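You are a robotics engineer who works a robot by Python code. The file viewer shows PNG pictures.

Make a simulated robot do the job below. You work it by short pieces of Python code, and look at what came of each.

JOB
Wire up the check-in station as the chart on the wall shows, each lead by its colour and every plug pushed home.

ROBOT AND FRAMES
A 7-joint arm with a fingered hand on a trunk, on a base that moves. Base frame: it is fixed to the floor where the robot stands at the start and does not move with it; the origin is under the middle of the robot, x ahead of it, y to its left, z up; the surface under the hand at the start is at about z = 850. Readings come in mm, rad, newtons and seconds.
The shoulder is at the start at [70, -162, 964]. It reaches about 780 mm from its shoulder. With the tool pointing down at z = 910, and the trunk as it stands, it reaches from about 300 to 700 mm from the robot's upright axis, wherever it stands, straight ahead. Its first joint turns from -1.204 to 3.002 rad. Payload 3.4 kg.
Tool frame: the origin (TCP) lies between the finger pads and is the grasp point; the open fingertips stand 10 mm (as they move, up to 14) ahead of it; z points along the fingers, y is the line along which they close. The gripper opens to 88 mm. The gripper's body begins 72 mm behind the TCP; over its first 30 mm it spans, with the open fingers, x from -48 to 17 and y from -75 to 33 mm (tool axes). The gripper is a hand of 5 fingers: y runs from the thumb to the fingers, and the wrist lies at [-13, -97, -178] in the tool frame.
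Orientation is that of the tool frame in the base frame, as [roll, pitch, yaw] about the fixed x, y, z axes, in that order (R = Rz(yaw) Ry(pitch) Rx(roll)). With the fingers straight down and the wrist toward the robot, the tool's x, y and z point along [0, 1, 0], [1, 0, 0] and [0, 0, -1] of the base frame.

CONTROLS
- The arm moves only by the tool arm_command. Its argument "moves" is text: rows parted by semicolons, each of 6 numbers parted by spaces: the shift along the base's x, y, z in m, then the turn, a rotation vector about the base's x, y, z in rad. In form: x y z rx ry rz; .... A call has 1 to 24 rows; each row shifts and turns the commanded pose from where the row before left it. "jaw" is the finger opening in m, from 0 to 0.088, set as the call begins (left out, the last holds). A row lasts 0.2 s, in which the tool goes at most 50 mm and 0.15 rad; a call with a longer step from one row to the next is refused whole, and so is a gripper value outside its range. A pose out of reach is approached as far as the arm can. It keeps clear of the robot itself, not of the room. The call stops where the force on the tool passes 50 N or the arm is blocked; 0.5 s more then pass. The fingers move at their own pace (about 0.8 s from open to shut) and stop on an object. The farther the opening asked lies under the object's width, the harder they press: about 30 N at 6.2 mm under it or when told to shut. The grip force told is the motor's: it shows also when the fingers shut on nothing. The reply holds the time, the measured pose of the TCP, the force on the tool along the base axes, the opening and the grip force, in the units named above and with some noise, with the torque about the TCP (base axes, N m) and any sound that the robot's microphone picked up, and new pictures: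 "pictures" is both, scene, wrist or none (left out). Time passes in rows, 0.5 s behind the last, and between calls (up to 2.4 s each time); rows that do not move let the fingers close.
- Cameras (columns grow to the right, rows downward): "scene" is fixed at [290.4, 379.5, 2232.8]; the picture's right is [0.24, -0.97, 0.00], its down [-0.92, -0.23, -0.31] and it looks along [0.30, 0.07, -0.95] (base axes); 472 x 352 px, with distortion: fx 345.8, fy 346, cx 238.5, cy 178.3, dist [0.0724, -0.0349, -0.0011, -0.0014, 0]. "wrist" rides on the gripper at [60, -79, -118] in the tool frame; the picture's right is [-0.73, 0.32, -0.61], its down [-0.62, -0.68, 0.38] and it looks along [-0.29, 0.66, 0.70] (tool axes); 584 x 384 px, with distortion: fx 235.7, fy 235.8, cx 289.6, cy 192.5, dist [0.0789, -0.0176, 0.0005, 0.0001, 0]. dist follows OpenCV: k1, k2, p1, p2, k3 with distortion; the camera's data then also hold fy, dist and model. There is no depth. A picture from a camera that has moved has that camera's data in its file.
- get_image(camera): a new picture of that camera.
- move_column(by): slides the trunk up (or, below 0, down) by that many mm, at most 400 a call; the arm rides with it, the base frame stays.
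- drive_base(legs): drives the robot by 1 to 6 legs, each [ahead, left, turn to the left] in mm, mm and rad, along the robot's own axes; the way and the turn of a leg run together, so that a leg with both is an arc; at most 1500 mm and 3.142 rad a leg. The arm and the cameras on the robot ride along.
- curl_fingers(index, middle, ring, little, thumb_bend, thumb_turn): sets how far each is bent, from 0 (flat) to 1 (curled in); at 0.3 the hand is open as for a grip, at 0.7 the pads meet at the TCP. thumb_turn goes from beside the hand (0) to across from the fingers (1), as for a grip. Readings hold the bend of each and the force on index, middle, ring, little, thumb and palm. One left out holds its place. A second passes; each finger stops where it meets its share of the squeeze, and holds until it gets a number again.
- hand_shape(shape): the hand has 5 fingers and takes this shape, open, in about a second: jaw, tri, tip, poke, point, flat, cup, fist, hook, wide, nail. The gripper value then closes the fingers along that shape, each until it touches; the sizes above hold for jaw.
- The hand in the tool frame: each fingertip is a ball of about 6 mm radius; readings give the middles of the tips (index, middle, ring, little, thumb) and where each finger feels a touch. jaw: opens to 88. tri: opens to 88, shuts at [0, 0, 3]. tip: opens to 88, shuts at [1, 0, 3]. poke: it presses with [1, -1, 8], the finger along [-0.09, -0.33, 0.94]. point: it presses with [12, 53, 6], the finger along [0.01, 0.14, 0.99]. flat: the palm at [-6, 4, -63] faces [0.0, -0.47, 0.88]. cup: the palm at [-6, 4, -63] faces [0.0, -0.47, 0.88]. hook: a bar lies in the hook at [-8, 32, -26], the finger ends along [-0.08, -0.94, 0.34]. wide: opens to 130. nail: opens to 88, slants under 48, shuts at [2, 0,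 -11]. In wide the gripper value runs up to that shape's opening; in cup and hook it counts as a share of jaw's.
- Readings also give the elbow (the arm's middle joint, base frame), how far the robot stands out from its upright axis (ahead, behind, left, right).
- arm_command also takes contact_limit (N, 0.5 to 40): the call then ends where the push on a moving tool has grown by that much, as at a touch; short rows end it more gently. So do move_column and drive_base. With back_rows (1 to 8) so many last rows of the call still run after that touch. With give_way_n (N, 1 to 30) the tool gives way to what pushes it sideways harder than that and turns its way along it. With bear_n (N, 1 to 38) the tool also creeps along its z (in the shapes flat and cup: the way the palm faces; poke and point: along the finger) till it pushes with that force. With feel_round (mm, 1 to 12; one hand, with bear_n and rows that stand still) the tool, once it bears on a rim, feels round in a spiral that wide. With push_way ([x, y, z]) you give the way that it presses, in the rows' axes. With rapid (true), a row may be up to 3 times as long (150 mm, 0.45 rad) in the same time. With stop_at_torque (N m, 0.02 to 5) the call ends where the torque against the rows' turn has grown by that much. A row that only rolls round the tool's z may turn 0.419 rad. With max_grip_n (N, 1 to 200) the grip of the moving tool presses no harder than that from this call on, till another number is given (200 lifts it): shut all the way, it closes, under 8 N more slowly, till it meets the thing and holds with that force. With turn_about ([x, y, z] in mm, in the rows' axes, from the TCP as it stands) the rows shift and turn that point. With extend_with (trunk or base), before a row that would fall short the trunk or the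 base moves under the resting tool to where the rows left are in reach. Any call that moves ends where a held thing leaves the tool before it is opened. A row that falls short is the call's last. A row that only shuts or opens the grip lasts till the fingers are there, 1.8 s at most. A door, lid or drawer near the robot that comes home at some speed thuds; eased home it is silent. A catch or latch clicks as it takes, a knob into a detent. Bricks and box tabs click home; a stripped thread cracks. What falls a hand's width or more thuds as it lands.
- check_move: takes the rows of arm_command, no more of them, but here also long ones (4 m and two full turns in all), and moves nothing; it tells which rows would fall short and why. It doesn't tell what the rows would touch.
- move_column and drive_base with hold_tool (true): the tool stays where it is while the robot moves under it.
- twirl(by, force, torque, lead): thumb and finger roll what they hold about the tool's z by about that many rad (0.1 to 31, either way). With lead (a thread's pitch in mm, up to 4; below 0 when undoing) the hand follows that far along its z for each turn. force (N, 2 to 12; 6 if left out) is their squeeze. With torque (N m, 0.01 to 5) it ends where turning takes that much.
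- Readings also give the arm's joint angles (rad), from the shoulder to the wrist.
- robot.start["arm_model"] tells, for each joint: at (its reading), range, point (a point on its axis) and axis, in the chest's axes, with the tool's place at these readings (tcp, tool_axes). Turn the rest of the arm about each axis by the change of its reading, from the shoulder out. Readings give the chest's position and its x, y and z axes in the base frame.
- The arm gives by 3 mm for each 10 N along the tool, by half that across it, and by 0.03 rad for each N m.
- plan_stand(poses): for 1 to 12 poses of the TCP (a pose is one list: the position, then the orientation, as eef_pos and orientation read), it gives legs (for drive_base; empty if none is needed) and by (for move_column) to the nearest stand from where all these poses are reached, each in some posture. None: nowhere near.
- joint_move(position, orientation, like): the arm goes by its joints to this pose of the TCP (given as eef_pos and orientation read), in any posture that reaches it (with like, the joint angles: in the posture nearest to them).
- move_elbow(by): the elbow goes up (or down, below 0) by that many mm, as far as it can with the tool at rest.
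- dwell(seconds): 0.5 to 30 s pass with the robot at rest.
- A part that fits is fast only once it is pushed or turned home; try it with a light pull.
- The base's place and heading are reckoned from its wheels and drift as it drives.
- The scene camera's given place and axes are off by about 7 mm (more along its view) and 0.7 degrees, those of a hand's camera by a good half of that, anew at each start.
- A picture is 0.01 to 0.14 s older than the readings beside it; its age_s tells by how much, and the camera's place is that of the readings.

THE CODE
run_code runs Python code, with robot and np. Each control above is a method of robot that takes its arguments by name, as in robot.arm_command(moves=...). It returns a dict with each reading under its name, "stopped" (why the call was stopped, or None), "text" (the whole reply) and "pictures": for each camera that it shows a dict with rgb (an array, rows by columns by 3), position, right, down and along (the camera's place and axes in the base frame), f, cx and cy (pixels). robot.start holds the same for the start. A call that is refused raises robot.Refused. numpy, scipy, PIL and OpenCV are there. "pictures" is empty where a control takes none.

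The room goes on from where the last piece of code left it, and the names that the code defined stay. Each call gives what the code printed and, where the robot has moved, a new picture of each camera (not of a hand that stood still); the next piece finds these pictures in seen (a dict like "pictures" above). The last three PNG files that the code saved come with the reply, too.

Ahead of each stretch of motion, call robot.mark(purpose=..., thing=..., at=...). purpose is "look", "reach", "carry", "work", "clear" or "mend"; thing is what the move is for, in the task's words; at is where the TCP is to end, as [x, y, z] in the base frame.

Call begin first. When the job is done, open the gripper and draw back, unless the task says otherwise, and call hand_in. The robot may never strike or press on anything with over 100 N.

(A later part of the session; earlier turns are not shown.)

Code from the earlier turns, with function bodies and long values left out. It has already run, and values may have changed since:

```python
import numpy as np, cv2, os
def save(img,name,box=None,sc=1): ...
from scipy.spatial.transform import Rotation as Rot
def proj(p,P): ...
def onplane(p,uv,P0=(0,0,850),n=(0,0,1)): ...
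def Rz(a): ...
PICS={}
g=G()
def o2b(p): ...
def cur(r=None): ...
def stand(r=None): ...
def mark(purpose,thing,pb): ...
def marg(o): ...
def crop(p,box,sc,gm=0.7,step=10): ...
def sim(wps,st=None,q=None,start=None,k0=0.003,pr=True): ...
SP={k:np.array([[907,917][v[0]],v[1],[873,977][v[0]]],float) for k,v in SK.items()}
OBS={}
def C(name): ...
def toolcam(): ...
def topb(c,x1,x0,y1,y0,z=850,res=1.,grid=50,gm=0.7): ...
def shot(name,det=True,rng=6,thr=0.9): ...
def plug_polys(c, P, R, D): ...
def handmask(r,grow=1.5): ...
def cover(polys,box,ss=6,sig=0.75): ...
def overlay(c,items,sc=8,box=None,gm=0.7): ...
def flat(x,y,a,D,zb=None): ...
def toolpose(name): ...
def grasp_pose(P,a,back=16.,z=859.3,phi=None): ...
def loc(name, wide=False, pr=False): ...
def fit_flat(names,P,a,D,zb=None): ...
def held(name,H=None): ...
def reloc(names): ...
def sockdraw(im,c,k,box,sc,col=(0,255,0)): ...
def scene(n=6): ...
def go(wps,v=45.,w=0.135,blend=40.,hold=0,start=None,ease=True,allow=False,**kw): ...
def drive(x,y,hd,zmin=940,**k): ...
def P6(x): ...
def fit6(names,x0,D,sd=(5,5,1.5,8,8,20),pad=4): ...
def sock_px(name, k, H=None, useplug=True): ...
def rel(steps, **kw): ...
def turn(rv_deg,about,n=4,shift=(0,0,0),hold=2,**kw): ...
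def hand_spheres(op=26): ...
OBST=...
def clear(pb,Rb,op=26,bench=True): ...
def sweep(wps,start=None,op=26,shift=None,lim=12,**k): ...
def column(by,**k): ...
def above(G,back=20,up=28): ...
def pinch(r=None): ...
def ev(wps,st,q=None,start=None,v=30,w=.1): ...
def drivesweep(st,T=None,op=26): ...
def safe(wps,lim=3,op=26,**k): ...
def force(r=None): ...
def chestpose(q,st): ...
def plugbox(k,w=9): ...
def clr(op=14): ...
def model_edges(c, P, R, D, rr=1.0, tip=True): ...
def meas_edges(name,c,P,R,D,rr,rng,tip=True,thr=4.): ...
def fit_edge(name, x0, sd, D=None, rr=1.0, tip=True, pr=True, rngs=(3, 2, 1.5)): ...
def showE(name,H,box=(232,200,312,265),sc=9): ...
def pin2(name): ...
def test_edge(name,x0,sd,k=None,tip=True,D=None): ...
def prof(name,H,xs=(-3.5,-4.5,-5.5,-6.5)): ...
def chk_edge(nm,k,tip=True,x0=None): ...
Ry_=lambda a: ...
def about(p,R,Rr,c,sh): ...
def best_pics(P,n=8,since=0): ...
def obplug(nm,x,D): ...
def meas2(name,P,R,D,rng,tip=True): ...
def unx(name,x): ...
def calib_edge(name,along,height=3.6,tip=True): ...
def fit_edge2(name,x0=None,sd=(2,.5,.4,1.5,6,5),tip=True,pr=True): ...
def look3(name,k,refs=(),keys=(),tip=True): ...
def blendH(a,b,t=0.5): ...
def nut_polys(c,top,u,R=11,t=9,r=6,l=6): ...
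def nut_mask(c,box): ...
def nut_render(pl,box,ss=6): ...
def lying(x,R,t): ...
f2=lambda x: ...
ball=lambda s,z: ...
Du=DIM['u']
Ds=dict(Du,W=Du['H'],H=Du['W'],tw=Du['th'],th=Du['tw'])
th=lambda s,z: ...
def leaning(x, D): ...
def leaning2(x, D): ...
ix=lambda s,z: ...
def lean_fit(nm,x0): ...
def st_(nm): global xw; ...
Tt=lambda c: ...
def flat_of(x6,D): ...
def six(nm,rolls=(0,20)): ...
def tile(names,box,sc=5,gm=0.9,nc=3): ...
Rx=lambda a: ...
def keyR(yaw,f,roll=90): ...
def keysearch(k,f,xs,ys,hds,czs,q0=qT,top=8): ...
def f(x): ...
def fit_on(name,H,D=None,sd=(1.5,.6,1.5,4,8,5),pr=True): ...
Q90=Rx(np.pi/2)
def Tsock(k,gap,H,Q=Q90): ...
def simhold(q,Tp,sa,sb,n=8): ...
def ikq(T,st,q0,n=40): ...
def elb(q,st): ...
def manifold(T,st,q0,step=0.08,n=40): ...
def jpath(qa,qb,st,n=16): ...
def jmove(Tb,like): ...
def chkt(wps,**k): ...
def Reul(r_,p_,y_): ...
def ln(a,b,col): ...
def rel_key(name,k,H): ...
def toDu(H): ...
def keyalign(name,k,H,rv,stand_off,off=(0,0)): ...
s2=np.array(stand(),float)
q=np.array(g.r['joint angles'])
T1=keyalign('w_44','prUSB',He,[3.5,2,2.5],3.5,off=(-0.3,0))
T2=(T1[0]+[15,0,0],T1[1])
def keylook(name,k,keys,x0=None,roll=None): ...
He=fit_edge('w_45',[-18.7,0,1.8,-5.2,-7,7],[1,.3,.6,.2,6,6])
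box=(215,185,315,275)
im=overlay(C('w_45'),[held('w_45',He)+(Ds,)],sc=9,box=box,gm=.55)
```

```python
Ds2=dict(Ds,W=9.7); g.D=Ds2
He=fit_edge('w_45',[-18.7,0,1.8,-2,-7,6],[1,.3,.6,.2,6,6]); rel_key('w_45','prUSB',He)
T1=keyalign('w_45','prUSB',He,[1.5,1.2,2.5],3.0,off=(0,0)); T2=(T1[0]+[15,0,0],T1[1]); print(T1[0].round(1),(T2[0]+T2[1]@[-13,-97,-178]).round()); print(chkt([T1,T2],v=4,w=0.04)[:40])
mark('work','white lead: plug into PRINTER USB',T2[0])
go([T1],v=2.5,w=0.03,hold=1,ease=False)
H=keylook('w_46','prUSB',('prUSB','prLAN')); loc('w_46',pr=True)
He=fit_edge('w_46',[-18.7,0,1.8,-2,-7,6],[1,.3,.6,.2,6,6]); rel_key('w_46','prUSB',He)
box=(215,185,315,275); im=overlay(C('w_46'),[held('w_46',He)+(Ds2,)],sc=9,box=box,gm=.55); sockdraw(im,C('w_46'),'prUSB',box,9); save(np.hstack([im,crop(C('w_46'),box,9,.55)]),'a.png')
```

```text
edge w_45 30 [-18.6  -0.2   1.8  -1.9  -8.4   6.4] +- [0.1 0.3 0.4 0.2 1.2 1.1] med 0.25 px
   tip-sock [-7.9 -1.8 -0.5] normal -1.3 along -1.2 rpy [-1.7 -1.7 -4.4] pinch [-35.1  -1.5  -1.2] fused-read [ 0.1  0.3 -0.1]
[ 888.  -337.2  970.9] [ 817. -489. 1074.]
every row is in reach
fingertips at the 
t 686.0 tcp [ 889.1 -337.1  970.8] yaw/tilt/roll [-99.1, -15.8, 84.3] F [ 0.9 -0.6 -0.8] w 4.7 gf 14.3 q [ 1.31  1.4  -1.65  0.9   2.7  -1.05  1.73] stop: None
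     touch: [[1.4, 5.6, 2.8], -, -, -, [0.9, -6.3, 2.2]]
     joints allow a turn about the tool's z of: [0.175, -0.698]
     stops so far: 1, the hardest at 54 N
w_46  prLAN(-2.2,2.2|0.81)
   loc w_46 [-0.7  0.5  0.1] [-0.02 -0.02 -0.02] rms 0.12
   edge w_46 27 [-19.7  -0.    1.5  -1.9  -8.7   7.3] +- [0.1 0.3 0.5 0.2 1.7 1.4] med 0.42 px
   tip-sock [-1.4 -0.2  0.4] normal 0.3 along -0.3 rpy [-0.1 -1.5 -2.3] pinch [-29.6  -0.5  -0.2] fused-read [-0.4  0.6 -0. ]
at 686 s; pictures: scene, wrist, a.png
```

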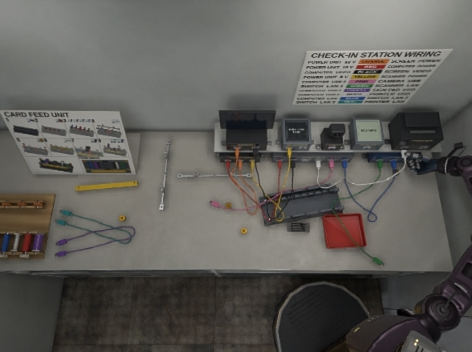

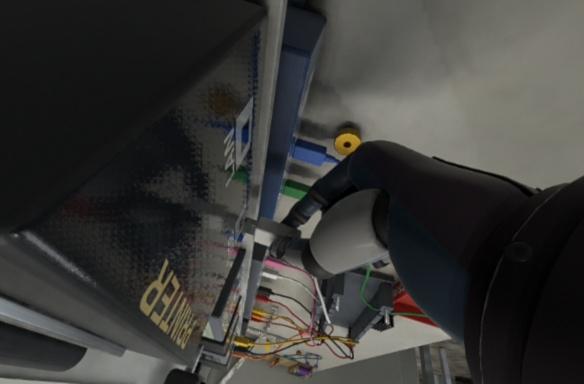

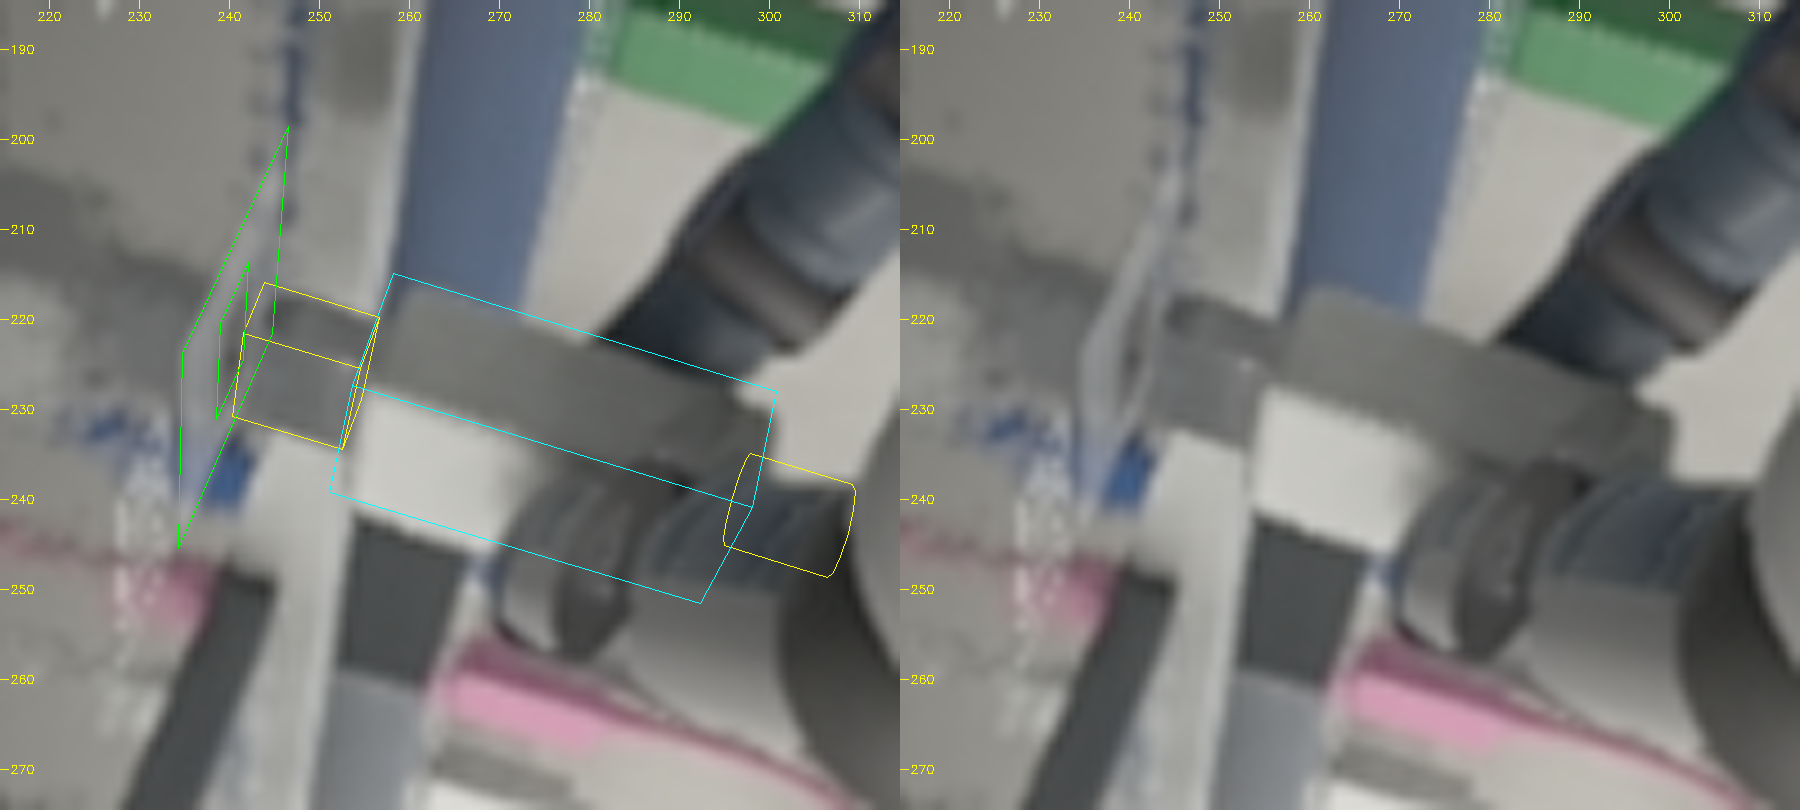

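```python
He=unx('w_46',[-18.6,-0.1,1.8,-1.9,-8.4,6.4]); g.H=g.H0=He; rel_key('w_46','prUSB',He)
p1,R1=cur(); Tz=(p1+[15,0,0],R1); S=hand_spheres(9); Pp=S[:,:3]@R1.T+Tz[0]; print(Pp[26:].round(),S[26:,3]); c_,h_,_=OBST['printer']; d=np.abs(Pp-c_)-h_; print((np.linalg.norm(np.maximum(d,0),axis=1)-S[:,3]).round()[[16,24,25,26,27,28]], 'cam',C('w_46')['position'].round())
```

```text
tip-sock [-2.4  0.3  0. ] normal 0.2 along 0.3 rpy [-0.2 -0.6 -2. ] pinch [-29.6  -0.5  -0.2] fused-read [-0.4  0.6 -0. ]
[[ 818. -489. 1074.]
 [ 908. -479. 1056.]
 [ 880. -471. 1053.]] [50. 20. 10.]
[ 8. 46. 54. 63. 17. 39.] cam [ 894. -472. 1052.]
at 686 s; pictures: none, as the robot has not moved
```

```python
mark('work','white lead: plug into PRINTER USB',cur()[0]+[11,0,0])
x0=pinch()[0]
r=rel([(1.6,0,0)]*7,contact_limit=4.5); print('pinch moved',(pinch()[0]-x0).round(1))
shot('w_47',det=False); box=(215,185,315,275); save(crop(C('w_47'),box,9,.55),'a.png')
```

```text
t 687.6 tcp [ 895.  -338.4  970.7] yaw/tilt/roll [-99.2, -15.8, 84.3] F [-0.5 -0.6 -1.2] w 4.7 gf 13.7 q [ 1.31  1.38 -1.64  0.86  2.7  -1.07  1.72] stop: stopped in row 6: the force on the tool changed by as much as was asked; the commanded pose now lies on the row's line, as far along as the tool got
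     touch: [[1.1, 4.4, 3.3], -, -, -, [1.3, -5.7, 3.4]]
     joints allow a turn about the tool's z of: [0.175, -0.698]
     stops so far: 1, the hardest at 54 N
     stopped in row 6: the force on the tool changed by as much as was asked; the commanded pose now lies on the row's line, as far along as the tool got
    [13.4, 0.1, 0.0, 0.0, 13.6, 0.0] [1.8, 8.3, 3.0] [-0.1, -10.1, 1.6]
pinch moved [ 5.  -1.3  0.2]
at 688 s; pictures: scene, wrist, a.png
```

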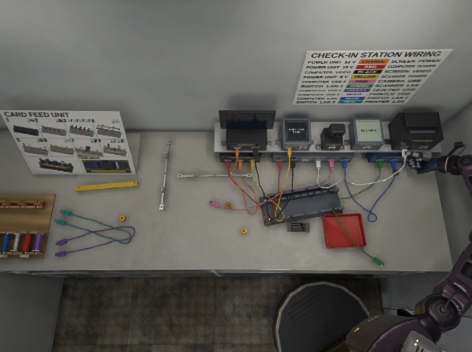

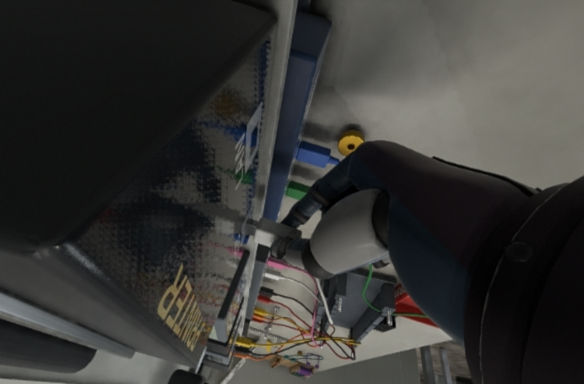

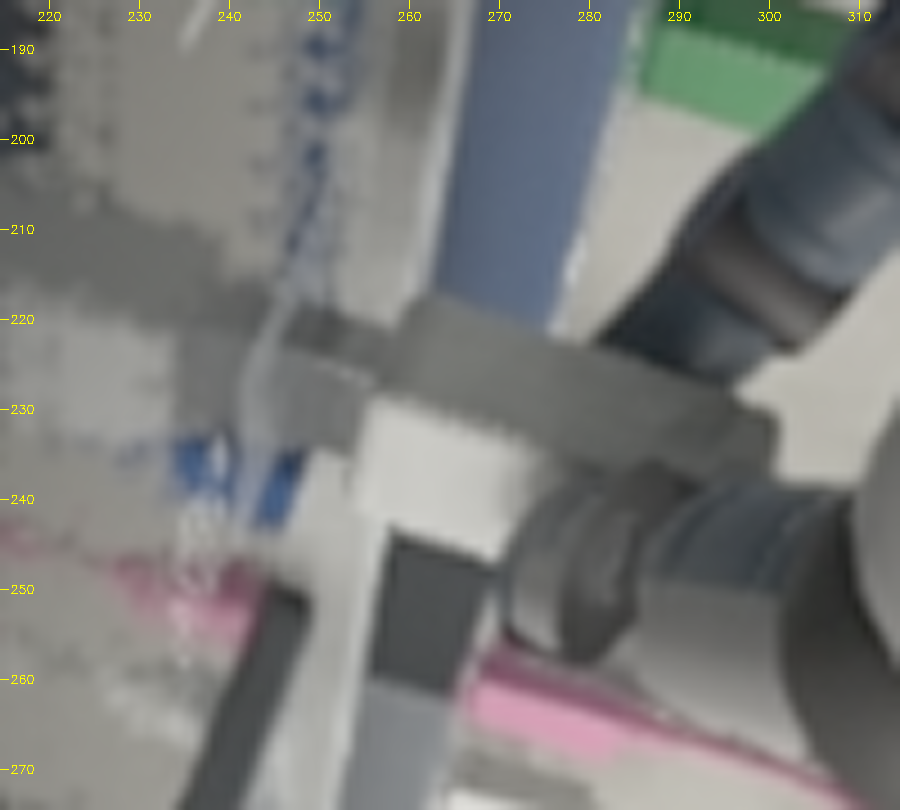

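```python
PICS['w_47']['nz']=PICS['w_46']['nz']*0.6; He=fit_edge('w_47',[-18.6,0,1.8,-2,-8,7],[.3,.3,.5,.2,6,6],tip=False); rel_key('w_47','prUSB',He)
def kpush(dx,dpitch,dy=0,dz=0,n=6,hold=2,**kw):
    r=turn([0,dpitch,0],pinch()[0],n=n,shift=(dx,dy,dz),hold=hold,**kw); c_,d_=pinch(); print('   pinch',c_.round(1),'line %.1f'%np.degrees(np.arctan2(d_[0],d_[2])),'F',force().round(1)); return r
c_,d_=pinch(); print(c_.round(1),np.degrees(np.arctan2(d_[0],d_[2])).round(1))
mark('work','white lead: push plug home in PRINTER USB',cur()[0]+[7,0,0])
r=kpush(11.3,3.0,dy=1.8,dz=0.8,n=7,hold=2,contact_limit=14,max_grip_n=15,jaw=0.0)
shot('w_48',det=False); save(crop(C('w_48'),box,9,.55),'a.png')
```

```text
edge w_47 22 [-19.   -0.3   1.9  -2.   -6.    9.6] +- [0.1 0.4 0.5 0.2 1.1 2. ] med 0.19 px
   tip-sock [2.1 0.4 2.2] normal 2.0 along -0.8 rpy [ 0.  -3.9  0.2] pinch [-25.4  -1.6   0.1] fused-read [-1.2  0.8  0. ]
[ 896.9 -336.8  971.4] -1.6
t 689.6 tcp [ 901.  -336.7  973. ] yaw/tilt/roll [-96.7, -21.3, 81.1] F [-9.6 -1.5 -0.4] w 4.8 gf 15.0 q [ 1.28  1.29 -1.56  0.69  2.63 -1.2   1.77] stop: None
     mean force: [-9.18, -3.53, -0.2]
     touch: [[0.4, 4.2, 3.1], -, -, -, [-1.6, -4.4, 2.1]]
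     joints allow a turn about the tool's z of: [0.0, -0.873]
     stops so far: 1, the hardest at 54 N
    [15.3, 0.1, 0.1, 0.1, 15.6, 0.0] [1.8, 8.3, 3.0] [-2.3, -9.6, 1.6] M [ 0.02  -0.004 -0.02 ]
   pinch [ 902.  -334.5  973.5] line -4.5 F [-9.7 -1.5 -0.2]
at 690 s; pictures: scene, wrist, a.png
```

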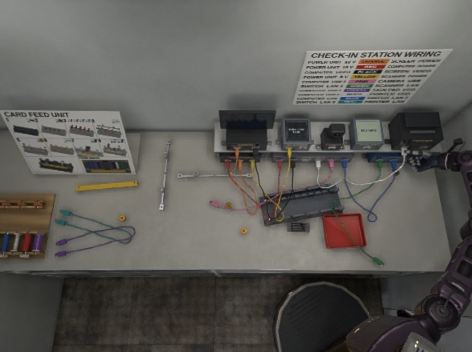

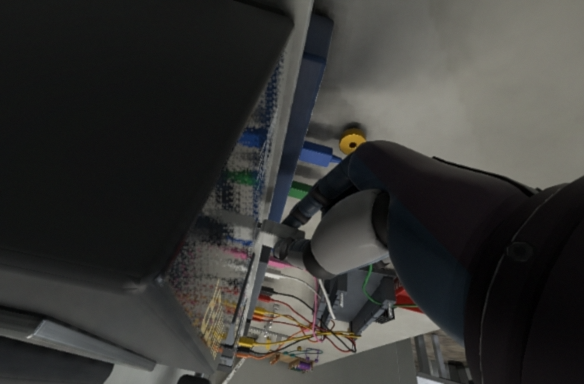

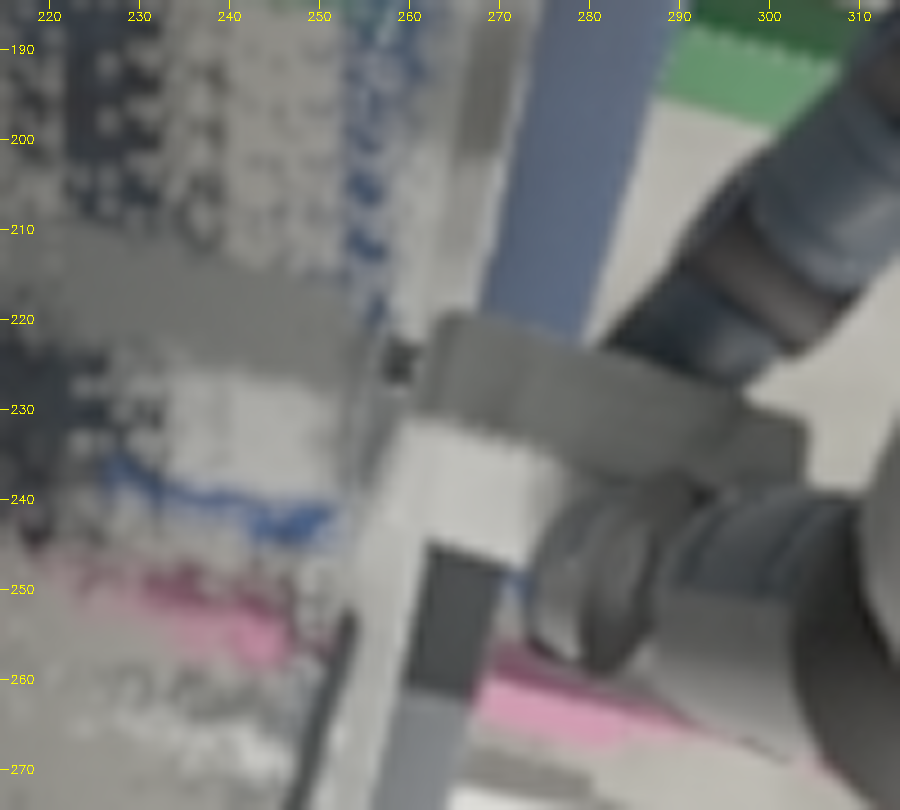

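```python
print(chkt([(cur()[0]+[10,0,0],cur()[1])],v=3)[:60])
r=kpush(4.0,0.5,dy=-1.8,dz=-1.5,n=4,hold=2,contact_limit=6,max_grip_n=15,jaw=0.0)
shot('w_49',det=False); save(crop(C('w_49'),box,9,.55),'a.png')
```

```text
every row is in reach
fingertips at the last pose, as now be
t 691.0 tcp [ 903.5 -339.2  972.2] yaw/tilt/roll [-96.4, -22.7, 80.5] F [-14.1  -1.5   2.2] w 4.8 gf 15.1 q [ 1.28  1.24 -1.55  0.58  2.64 -1.26  1.74] stop: None
     mean force: [-13.18, -4.59, 1.88]
     touch: [[1.0, 6.0, 3.0], -, -, -, [-1.7, -5.1, 2.2]]
     joints allow a turn about the tool's z of: [0.0, -0.873]
     heard: snap
     stops so far: 1, the hardest at 54 N
    [13.8, 0.0, 0.0, 0.1, 16.6, 0.0] [1.8, 8.3, 3.0] [-2.3, -9.6, 1.6] M [-0.022 -0.006  0.03 ]
   pinch [ 904.5 -337.   972.7] line -4.0 F [-13.9  -1.7   1.9]
at 691 s; pictures: scene, wrist, a.png
```

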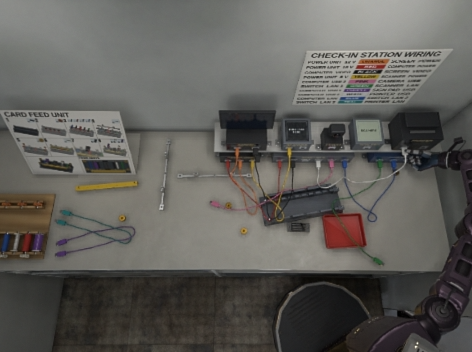

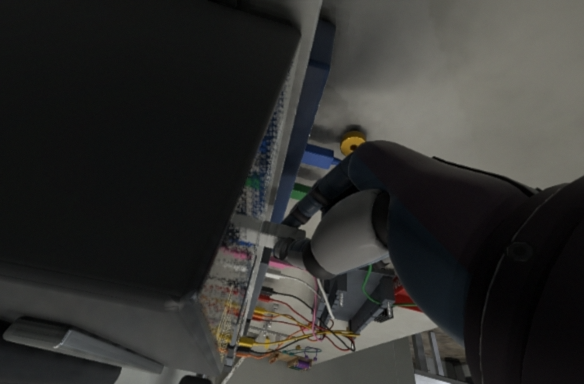

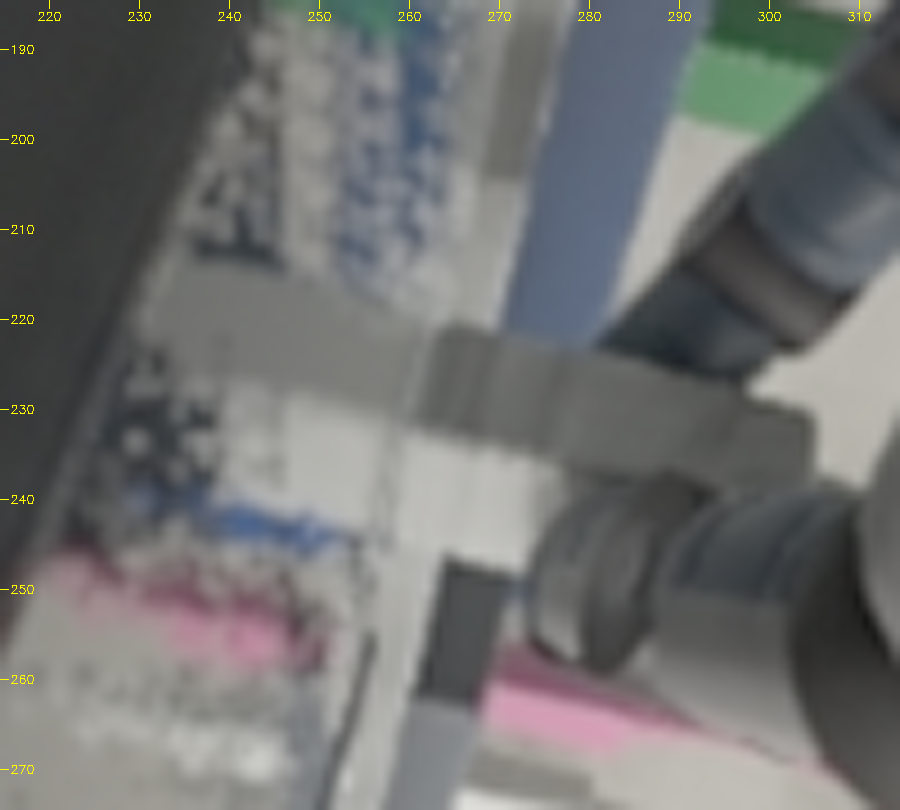

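```python
mark('work','white lead: light pull at PRINTER USB',cur()[0]+[-3,0,0]); x0=pinch()[0]
r=kpush(-10.3,-3.5,dy=0,dz=0.3,n=4,hold=2); print('PULL',force().round(1),(pinch()[0]-x0).round(1))
shot('w_50',det=False); save(crop(C('w_50'),box,9,.55),'a.png')
```

```text
t 692.3 tcp [ 899.1 -337.9  972.6] yaw/tilt/roll [-97.2, -14.9, 84.1] F [ 1.6 -2.3  2.3] w 4.9 gf 14.9 q [ 1.25  1.35 -1.53  0.8   2.65 -1.11  1.74] stop: None
     mean force: [1.93, -2.09, 1.7]
     touch: [[1.2, 4.6, 2.8], -, -, -, [3.0, -6.0, 3.4]]
     joints allow a turn about the tool's z of: [0.175, -0.698]
     stops so far: 1, the hardest at 54 N
    [13.9, 0.1, 0.0, 0.1, 16.0, 0.1] [1.7, 8.2, 2.7] [2.3, -10.2, 2.0] M [-0.023 -0.056 -0.04 ]
   pinch [ 902.1 -336.8  973.3] line 6.5 F [ 1.4 -2.5  1.7]
PULL [ 1.4 -2.5  1.7] [-2.4  0.2  0.6]
at 692 s; pictures: scene, wrist, a.png
```

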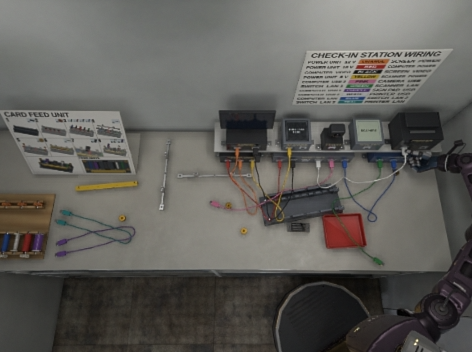

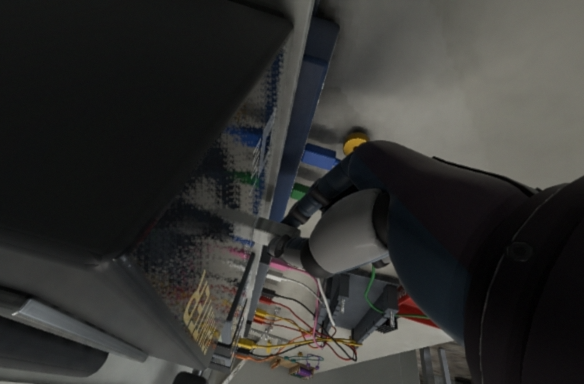

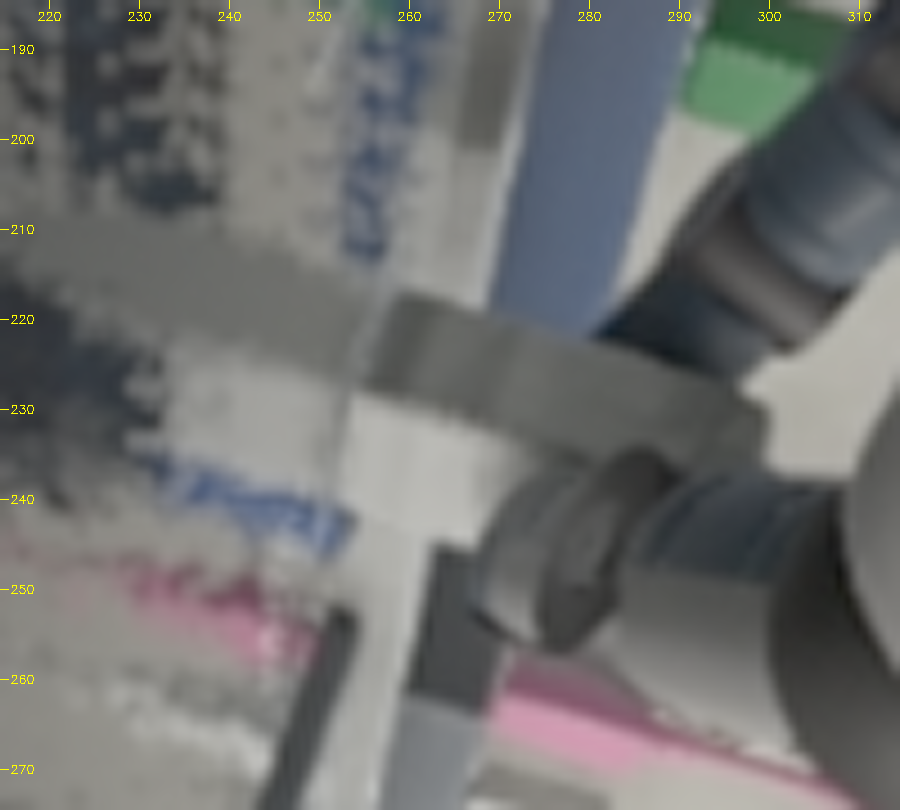

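```python
plugbox('prUSB'); p1,R1=cur()
W=[(p1+[-3,-9,-1],Rz(np.radians(-6))@R1),(p1+[-20,-22,2],Rz(np.radians(-16))@R1)]
sweep(W,op=16); print(chkt(W,v=8,w=.06)[:30]); sim(W)
mark('clear','white lead: plug in PRINTER USB',W[-1][0]+[0,0,85])
rel([(1,0,-0.7),(0,0,0)],jaw=0.017)
print(force().round(1))
```

```text
clearance: {'shelf': (7, 0, [899.0, -338.0, 973.0]), 'rwall': (5, 26, [899.0, -338.0, 973.0]), 'p_prUSB': (1, 0, [899.0, -338.0, 973.0])}
every row is in reach
fingerti
   [ 896. -347.  972.] err 0.0 marg 0.21 [ 1.2   1.44 -1.51  0.95  2.65 -0.96  1.82] elbow [ 543. -470. 1144.] low 1137.0
   [ 879. -360.  975.] err 0.0 marg 0.22 [ 1.16  1.6  -1.52  1.26  2.59 -0.69  2.02] elbow [ 507. -500. 1161.] low 1144.0
t 693.4 tcp [ 899.5 -337.3  969.6] yaw/tilt/roll [-96.8, -15.3, 83.8] F [ 1.1 -1.2  1.1] w 18.8 gf 0.0 q [ 1.24  1.34 -1.53  0.79  2.65 -1.12  1.74] stop: None
     joints allow a turn about the tool's z of: [0.175, -0.698]
     stops so far: 1, the hardest at 54 N
    [0.1, 0.0, 0.0, 0.0, 0.0, 0.0] [1.2, 13.1, 2.9] [2.7, -15.8, 2.3]
[ 1.1 -1.2  1.1]
at 693 s; pictures: scene, wrist
```

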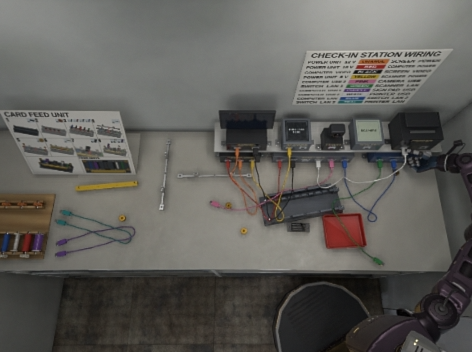

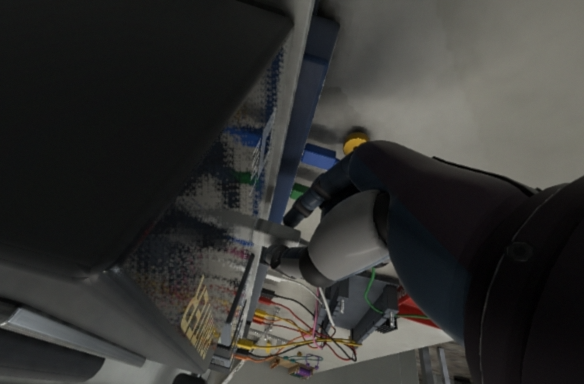

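```python
p1,R1=cur(); W=[(p1+[-6,-19,1],Rz(np.radians(-5))@R1)]
sweep(W,op=16); q,_,_=sim(W); assert elb(q,stand())[1]>-482
go(W,v=8,w=.05); print('elbow',o2b(g.r['elbow']).round())
p1,R1=cur(); print(min((round(float(v[0])),a,dz) for dz in range(0,90,6) for a,v in clear(p1+[0,0,dz],R1,16).items() if a!='rwall'))
column(85)
shot('w_51',det=False); save(topb(scene(2),1000,460,560,-520,res=1.0),'b.png')
```

```text
clearance: {'shelf': (5, 0, [900.0, -337.0, 970.0]), 'rwall': (-5, 26, [894.0, -356.0, 971.0]), 'p_prUSB': (-1, 16, [900.0, -337.0, 970.0])}
   [ 894. -356.  971.] err 0.0 marg 0.20 [ 1.19  1.43 -1.5   0.89  2.67 -1.03  1.78] elbow [ 544. -468. 1142.] low 1135.0
t 694.5 tcp [ 894.9 -356.6  971.4] yaw/tilt/roll [-103.7, -17.0, 83.8] F [-0.2  0.2 -0.1] w 19.0 gf 0.0 q [ 1.22  1.43 -1.53  0.9   2.66 -1.02  1.79] stop: None
     joints allow a turn about the tool's z of: [0.175, -0.698]
     stops so far: 1, the hardest at 54 N
elbow [ 544. -467. 1141.]
(5, 'p_prUSB', 6)
t 696.6 tcp [ 894.6 -356.8 1055. ] yaw/tilt/roll [-104.3, -17.2, 83.9] F [-0.5  0.2 -0.1] w 19.0 gf 0.1 q [ 1.19  1.43 -1.51  0.91  2.66 -1.01  1.78] stop: None
     stops so far: 1, the hardest at 54 N
at 697 s; pictures: scene, wrist, b.png
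```

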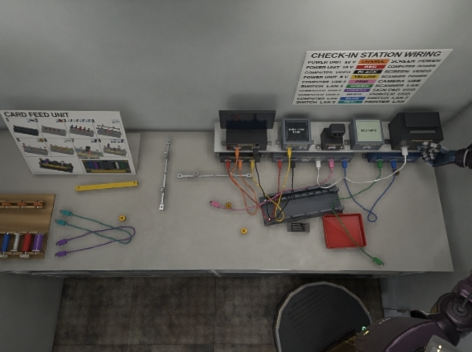

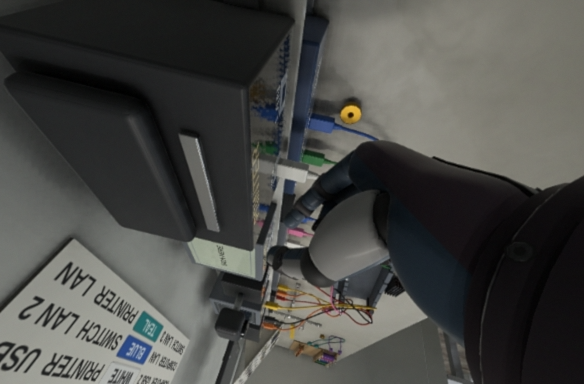

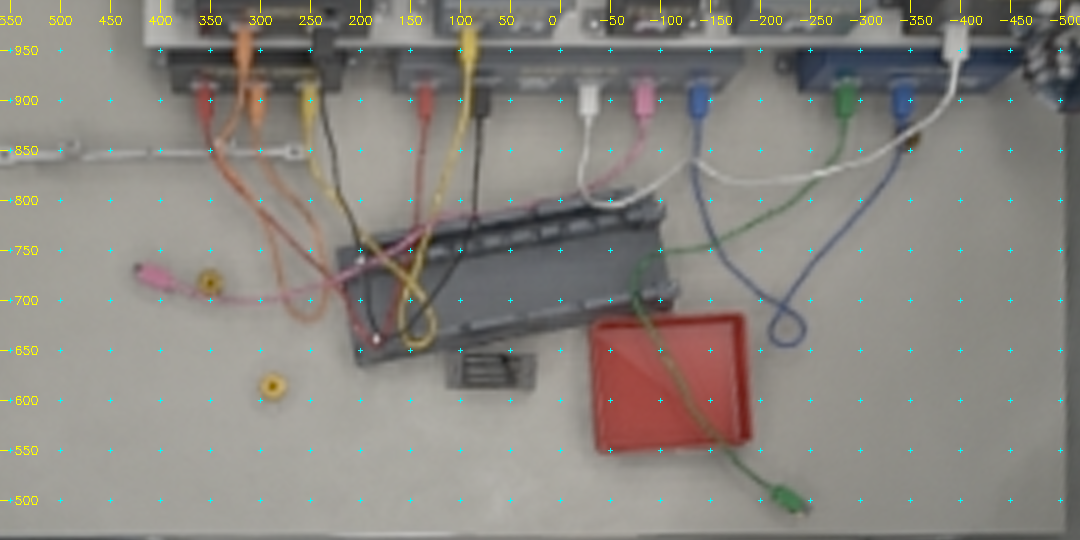

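```python
xp,e=fit_flat(['w_40'],[726,424],70,Du); print(xp.round(1),e)
x6,e=fit6(['w_40','w_39'],[xp[0],xp[1],g.zb+4.5,0,0,xp[2]],Du,sd=(5,5,1.5,15,8,20)); print(x6.round(1),e)
save(np.hstack([overlay(C('w_40'),[P6(x6)+(Du,)]),overlay(C('w_39'),[P6(x6)+(Du,)])]),'a.png')
s3=stand(); q3=np.array(g.r['joint angles']); G=grasp_pose([xp[0],xp[1],0],xp[2],18,861,33); A=above(G,8,38); out=[]
for y in (620,660,700,740,780):
  for hd in (26,31):
    for dz in (0,-60):
      st=(180,y,hd,s3[3]+dz); S=chestpose(q3,st)
      for nm,mids in (('a',[(S[0]*0.7+A[0]*0.3+[-10,0,40-dz*.5],Reul(50,-8,10)),(S[0]*0.3+A[0]*0.7+[0,0,60],Reul(10,-5,45))]),('b',[(S[0]*0.5+A[0]*0.5+[0,0,60],Reul(40,-8,35))])):
        W=mids+[A,G]; o=ev(W,st,q=q3,start=S,v=25,w=.1)
        if len(o)==len(W) and max(a[0] for a in o)<3: out.append((round(float(min(a[1] for a in o[1:])),2),round(float(marg(o[-1][3])),2),st,nm,S[0].round(),o[-1][3].round(2)))
out.sort(key=lambda a:-a[0]-a[1])
for a in out[:10]: print(a)
```

```text
[727.9 419.1  66.4] 0.4731279790889366
[727.2 418.8 856.6  14.7   5.1  66. ] 0.4381891463178562
(0.52, 0.52, (180, 780, 26, 1254.5), 'a', array([ 865.,  510., 1059.]), array([ 0.87,  1.56, -2.04,  1.27,  1.36,  0.43,  1.3 ]))
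(0.43, 0.43, (180, 620, 26, 1194.5), 'b', array([865., 350., 999.]), array([ 1.35,  1.67, -2.12,  1.93, -0.07, -0.45,  2.57]))
(0.4, 0.4, (180, 620, 26, 1194.5), 'a', array([865., 350., 999.]), array([ 1.24,  1.67, -2.03,  1.93, -0.09, -0.45,  2.6 ]))
(0.38, 0.38, (180, 740, 26, 1194.5), 'b', array([865., 470., 999.]), array([ 1.4 ,  1.8 , -2.19,  1.6 ,  1.82,  0.05,  0.61]))
(0.34, 0.34, (180, 620, 31, 1194.5), 'a', array([886., 410., 999.]), array([ 1.43,  1.8 , -2.22,  1.94, -0.11, -0.42,  2.59]))
(0.3, 0.3, (180, 740, 31, 1194.5), 'a', array([886., 530., 999.]), array([ 1.49,  1.93, -2.26,  1.59,  0.93,  0.04,  1.46]))
(0.29, 0.29, (180, 660, 26, 1194.5), 'a', array([865., 390., 999.]), array([ 1.53,  1.76, -2.27,  1.84, -0.01, -0.3 ,  2.44]))
(0.27, 0.27, (180, 740, 26, 1194.5), 'a', array([865., 470., 999.]), array([ 1.58,  1.84, -2.3 ,  1.6 ,  1.  , -0.02,  1.37]))
(0.25, 0.25, (180, 740, 31, 1194.5), 'b', array([886., 530., 999.]), array([ 1.65,  1.98, -2.32,  1.59,  1.92, -0.07,  0.39]))
(0.24, 0.24, (180, 660, 31, 1194.5), 'a', array([886., 450., 999.]), array([ 1.62,  1.91, -2.33,  1.84,  0.09, -0.27,  2.28]))
at 697 s; pictures: a.png
```

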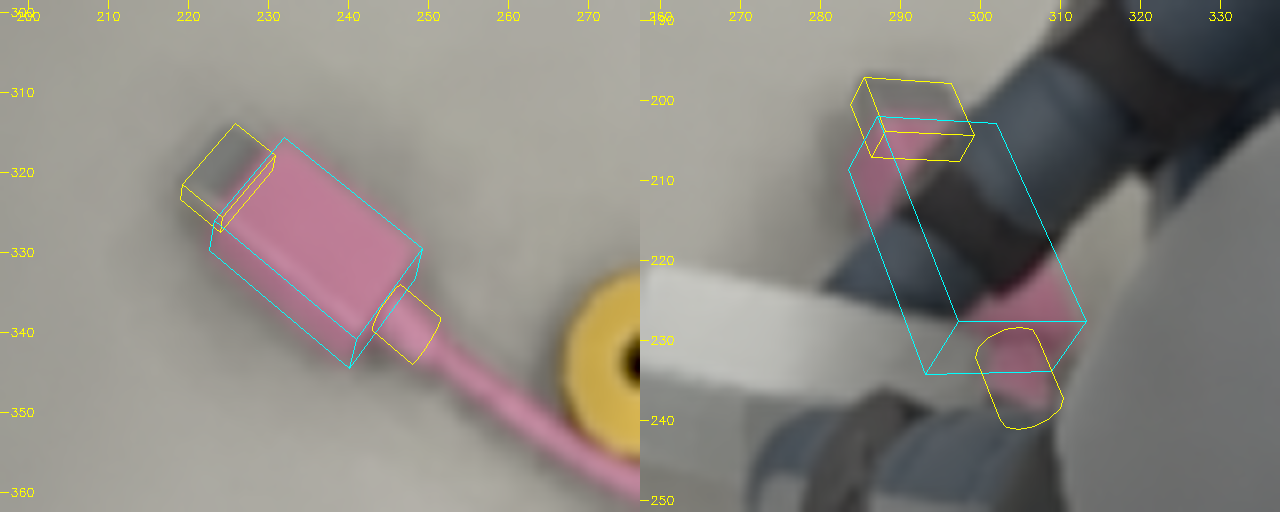

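```python
G=grasp_pose([727.3,418.8,0],66,18,861,25); A=above(G,6,36)
for y in (600,630,660,780,800):
  for hd in (26,31):
    st=(180,y,hd,s3[3]); S=chestpose(q3,st)
    W=[(S[0]*0.65+A[0]*0.35+[-5,0,50],Reul(48,-5,12)),(A[0]+[15,5,85],Reul(8,3,55))]; o=ev(W,st,q=q3,start=S,v=25,w=.1)
    for dz in (0,-60):
        st2=(180,y,hd,s3[3]+dz); o2=ev([A,G],st2,q=o[-1][3],start=(W[-1][0]+[0,0,dz],W[-1][1]),v=10)
        print((y,hd,dz),'%.1f %.2f'%(max(a[0] for a in o+o2),min(a[1] for a in o[1:]+o2)),o2[-1][3].round(2))
print(drivesweep((180,630,31,s3[3]),op=16))
```

```text
(600, 26, 0) 0.0 0.42 [ 0.91  1.47 -1.8   1.85 -0.06 -0.63  2.58]
(600, 26, -60) 0.0 0.43 [ 1.01  1.61 -1.73  2.01  0.19 -0.66  2.31]
(600, 31, 0) 0.0 0.26 [ 1.01  1.56 -1.98  1.87 -0.17 -0.62  2.75]
(600, 31, -60) 0.0 0.42 [ 1.06  1.71 -1.84  2.02  0.11 -0.62  2.41]
(630, 26, 0) 0.0 0.35 [ 0.99  1.52 -1.91  1.8  -0.14 -0.53  2.65]
(630, 26, -60) 0.0 0.49 [ 1.07  1.66 -1.81  1.96  0.19 -0.55  2.29]
(630, 31, 0) 0.0 0.19 [ 1.2   1.6  -2.19  1.81 -0.26 -0.53  2.81]
(630, 31, -60) 0.0 0.48 [ 1.17  1.77 -1.96  1.96  0.11 -0.52  2.37]
(660, 26, 0) 0.0 0.26 [ 1.14  1.55 -2.09  1.74 -0.23 -0.44  2.74]
(660, 26, -60) 0.0 0.55 [ 1.16  1.71 -1.9   1.89  0.2  -0.45  2.25]
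(660, 31, 0) 0.0 0.09 [ 1.51  1.67 -2.48  1.74 -0.31 -0.43  2.81]
(660, 31, -60) 0.0 0.49 [ 1.31  1.83 -2.08  1.9   0.17 -0.42  2.26]
(780, 26, 0) 109.5 0.00 [ 2.01  1.8  -2.57  1.39  1.92 -0.02  0.36]
(780, 26, -60) 0.1 0.51 [ 1.27  1.8  -2.05  1.53  1.35 -0.04  1.03]
(780, 31, 0) 42.9 0.00 [ 1.99  1.97 -2.57  1.36  1.92 -0.11  0.24]
(780, 31, -60) 0.0 0.36 [ 1.47  1.94 -2.2   1.52  1.82 -0.09  0.49]
(800, 26, 0) 103.2 0.00 [ 2.1   1.87 -2.57  1.31  2.25 -0.12 -0.07]
(800, 26, -60) 0.0 0.33 [ 1.54  1.84 -2.23  1.45  2.03 -0.14  0.26]
(800, 31, 0) 31.3 0.00 [ 2.11  2.04 -2.57  1.27  1.99 -0.24  0.05]
(800, 31, -60) 0.0 0.29 [ 1.68  2.   -2.28  1.43  1.96 -0.22  0.24]
   drive: clearance (-6, 'rwall', 26, [895.0, -357.0, 1055.0]) base x max 188 hand [[895.0, -357.0, 1055.0], [890.0, 59.0, 1055.0], [886.0, 415.0, 1055.0]]
-6
at 697 s; pictures: none, as the robot has not moved
```

```python
rw=OBST.pop('rwall'); st=(178,620,30,s3[3]); d=drivesweep(st,op=16); OBST['rwall']=rw; assert d>8
mark('reach','pink lead: plug for CAMERA USB',G[0])
drive(*st[:3])
S=cur(); W=[(S[0]*0.65+A[0]*0.35+[-5,0,50],Reul(48,-5,12)),(A[0]+[12,5,85],Reul(8,5,57))]; safe(W,op=26,lim=15)
go(W,v=28,w=.125,jaw=0.026); column(-60)
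shot('p_12',rng=12,thr=.85)
save(crop(C('p_12'),(220,150,380,300),6,.8),'a.png')
```

```text
drive: clearance (18, 'printer', 16, [895.0, -357.0, 1055.0]) base x max 188 hand [[895.0, -357.0, 1055.0], [885.0, 47.0, 1055.0], [880.0, 392.0, 1055.0]]
t 700.8 tcp [ 886.4  382.4 1055.9] yaw/tilt/roll [-105.8, -17.8, 83.8] F [ 0.2 -0.6 -0.8] w 19.0 gf 0.1 q [ 1.19  1.43 -1.51  0.9   2.66 -1.02  1.78] stop: None
     stops so far: 1, the hardest at 54 N
   stand [ 181.3  608.1   30.  1254. ]
   clearance: all over 12
t 704.7 tcp [728.  402.1 981.9] yaw/tilt/roll [56.3, 29.9, 8.0] F [ 0.6 -0.3 -0.8] w 27.4 gf 0.1 q [ 1.11  1.83 -1.64  2.09  0.62 -0.66  2.15] stop: None
     joints allow a turn about the tool's z of: [1.222, -2.618]
     stops so far: 1, the hardest at 54 N
t 706.0 tcp [729.2 402.3 922.5] yaw/tilt/roll [56.3, 29.9, 8.0] F [-0.1  0.5  0.2] w 27.4 gf 0.0 q [ 1.13  1.83 -1.66  2.09  0.62 -0.67  2.15] stop: None
     stops so far: 1, the hardest at 54 N
p_12  PU19(-7.0,2.8|0.76) PU12(-6.2,2.2|0.56) PU5(-5.8,2.2|0.57) cPOW(12.0,-5.0|0.56) cVID(-0.8,12.0|0.30) USB1(-5.5,1.8|0.93) USB2(-5.2,-1.8|0.31) USB3(-1.5,12.0|0.24)
at 706 s; pictures: scene, wrist, a.png
```

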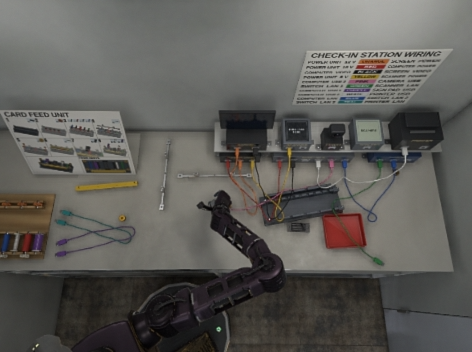

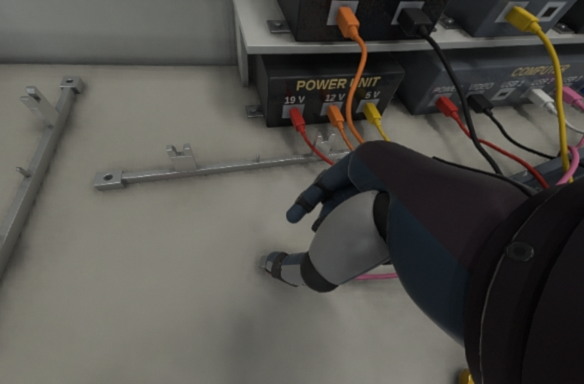

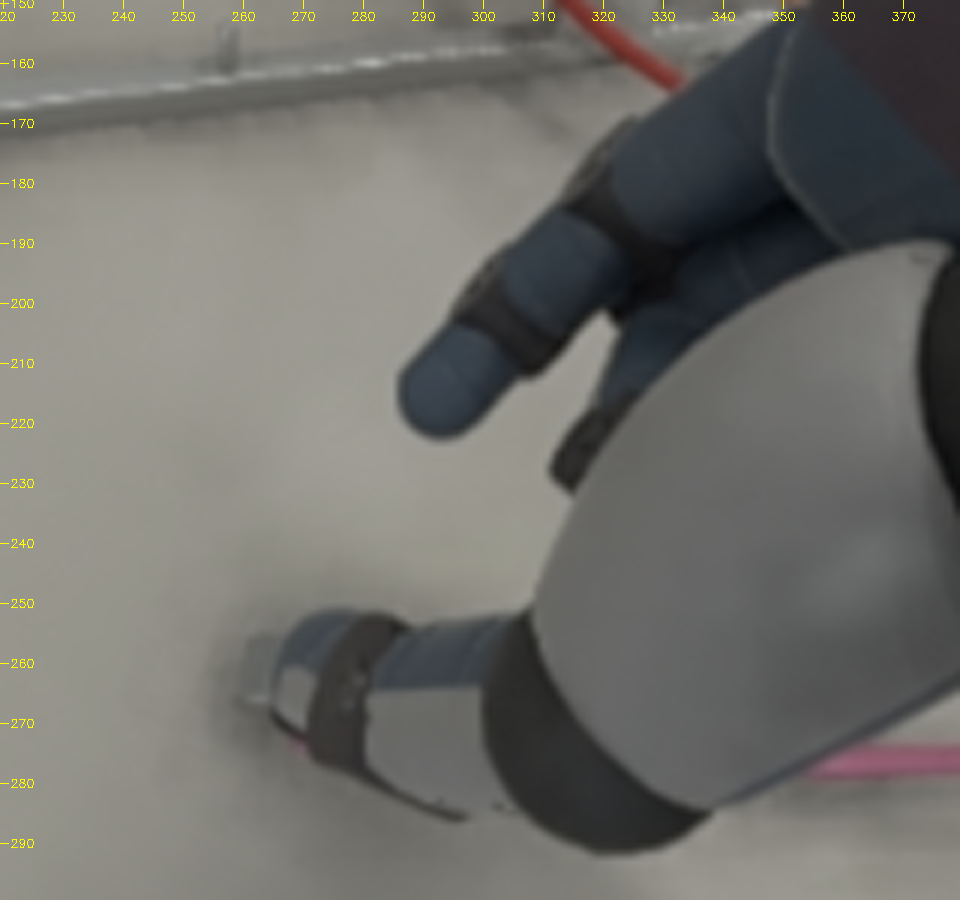

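```python
print(OBS['p_12']); reloc(['p_12']); print(stand(),cur()[0].round(1))
c=C('p_12'); P,R=P6(x6); print(proj(c,P+R[:,0]*8.6),onplane(c,np.array([[258.5,261.]]),857.5),P+R[:,0]*8.6)
```

```text
{'USB1': array([502.48800652,  93.7353102 ])}
   odo 2.04 [6.2 5.1 0. ] rms 0.24
(np.float64(176.22211997030323), np.float64(612.8487656063392), np.float64(30.292168455195778), 1195.0) [725.2 410.2 922.5]
[[259.73690423 261.72437342]] [[731.02155227 427.7219127  857.5       ]] [730.67776944 426.66424881 855.80224344]
at 706 s; pictures: none, as the robot has not moved
```

```python
def vis(Tl,P,R,D):
    tc=toolcam(); Pt=Tl[1].T@(P-Tl[0]); Rt=Tl[1].T@R; hm=handmask(g.r); pl=[a for a in plug_polys(tc,Pt,Rt,D) if a[0]!='r']; m=cover(pl,[0,0,584,384]).sum(0)>0.5
    return round(float(1-(hm[m]>0).mean()),2)
G=grasp_pose([727.3,418.8,0],66,18,862,25); rr=np.array([np.sin(np.radians(66)),-np.cos(np.radians(66)),0]); dd=np.array([np.cos(np.radians(66)),np.sin(np.radians(66)),0])
for up in (16,22,30):
    print(up,[vis((G[0]+[0,0,up]-rr*lf-dd*3,G[1]),*P6(x6),Du) for lf in (-4,0,4,8,12,16)])
Lk=(G[0]+[0,0,20]-rr*6-dd*3,G[1]); safe([Lk],op=26)
go([Lk],v=20,hold=1); shot('p_13',rng=5,thr=.85); loc('p_13')
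x6b,e=fit6(['p_13'],x6,Du,sd=(5,5,1.5,15,8,20)); print(x6b.round(1),e); x6c,e=fit6(['p_13','w_40'],x6,Du,sd=(5,5,1.5,15,8,20)); print(x6c.round(1),e); xp,e=fit_flat(['p_13'],x6[:2],66,Du); print(xp.round(1),e)
box=[235,205,315,269]; save(np.vstack([np.hstack([overlay(C('p_13'),[P6(x6b)+(Du,)],box=box),overlay(C('p_13'),[flat(*xp,Du)+(Du,)],box=box)]),np.hstack([crop(C('p_13'),box,8),crop(C('p_13'),box,8)*0])]),'a.png')
```

```text
16 [0.67, 0.76, 0.86, 0.94, 0.99, 0.94]
22 [0.61, 0.69, 0.78, 0.88, 0.96, 0.99]
30 [0.58, 0.6, 0.68, 0.78, 0.88, 0.95]
   clearance: all over 12
t 707.4 tcp [711.4 401.2 881.2] yaw/tilt/roll [66.3, 25.1, -0.0] F [-1.   0.1 -0.2] w 27.4 gf 0.1 q [ 1.12  1.79 -1.84  2.07  0.22 -0.6   2.27] stop: None
     joints allow a turn about the tool's z of: [2.443, -1.745]
     stops so far: 1, the hardest at 54 N
p_13  PU19(-0.2,-1.0|0.74) PU12(0.0,-1.2|0.58) PU5(0.0,-1.2|0.52) cPOW(0.2,-0.8|0.49) cVID(0.8,-1.2|0.14) USB1(-1.0,-0.8|0.92) USB2(-0.8,-3.5|0.32) scPOW(0.0,-0.5|0.62)
[7.279e+02 4.176e+02 8.562e+02 2.370e+01 3.000e-01 6.570e+01] 0.7004158302470148
[7.270e+02 4.181e+02 8.579e+02 2.320e+01 3.000e-01 6.590e+01] 0.6306763790923023
[728.4 417.4  64.2] 0.7670796336997298
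at 707 s; pictures: scene, wrist, a.png
```

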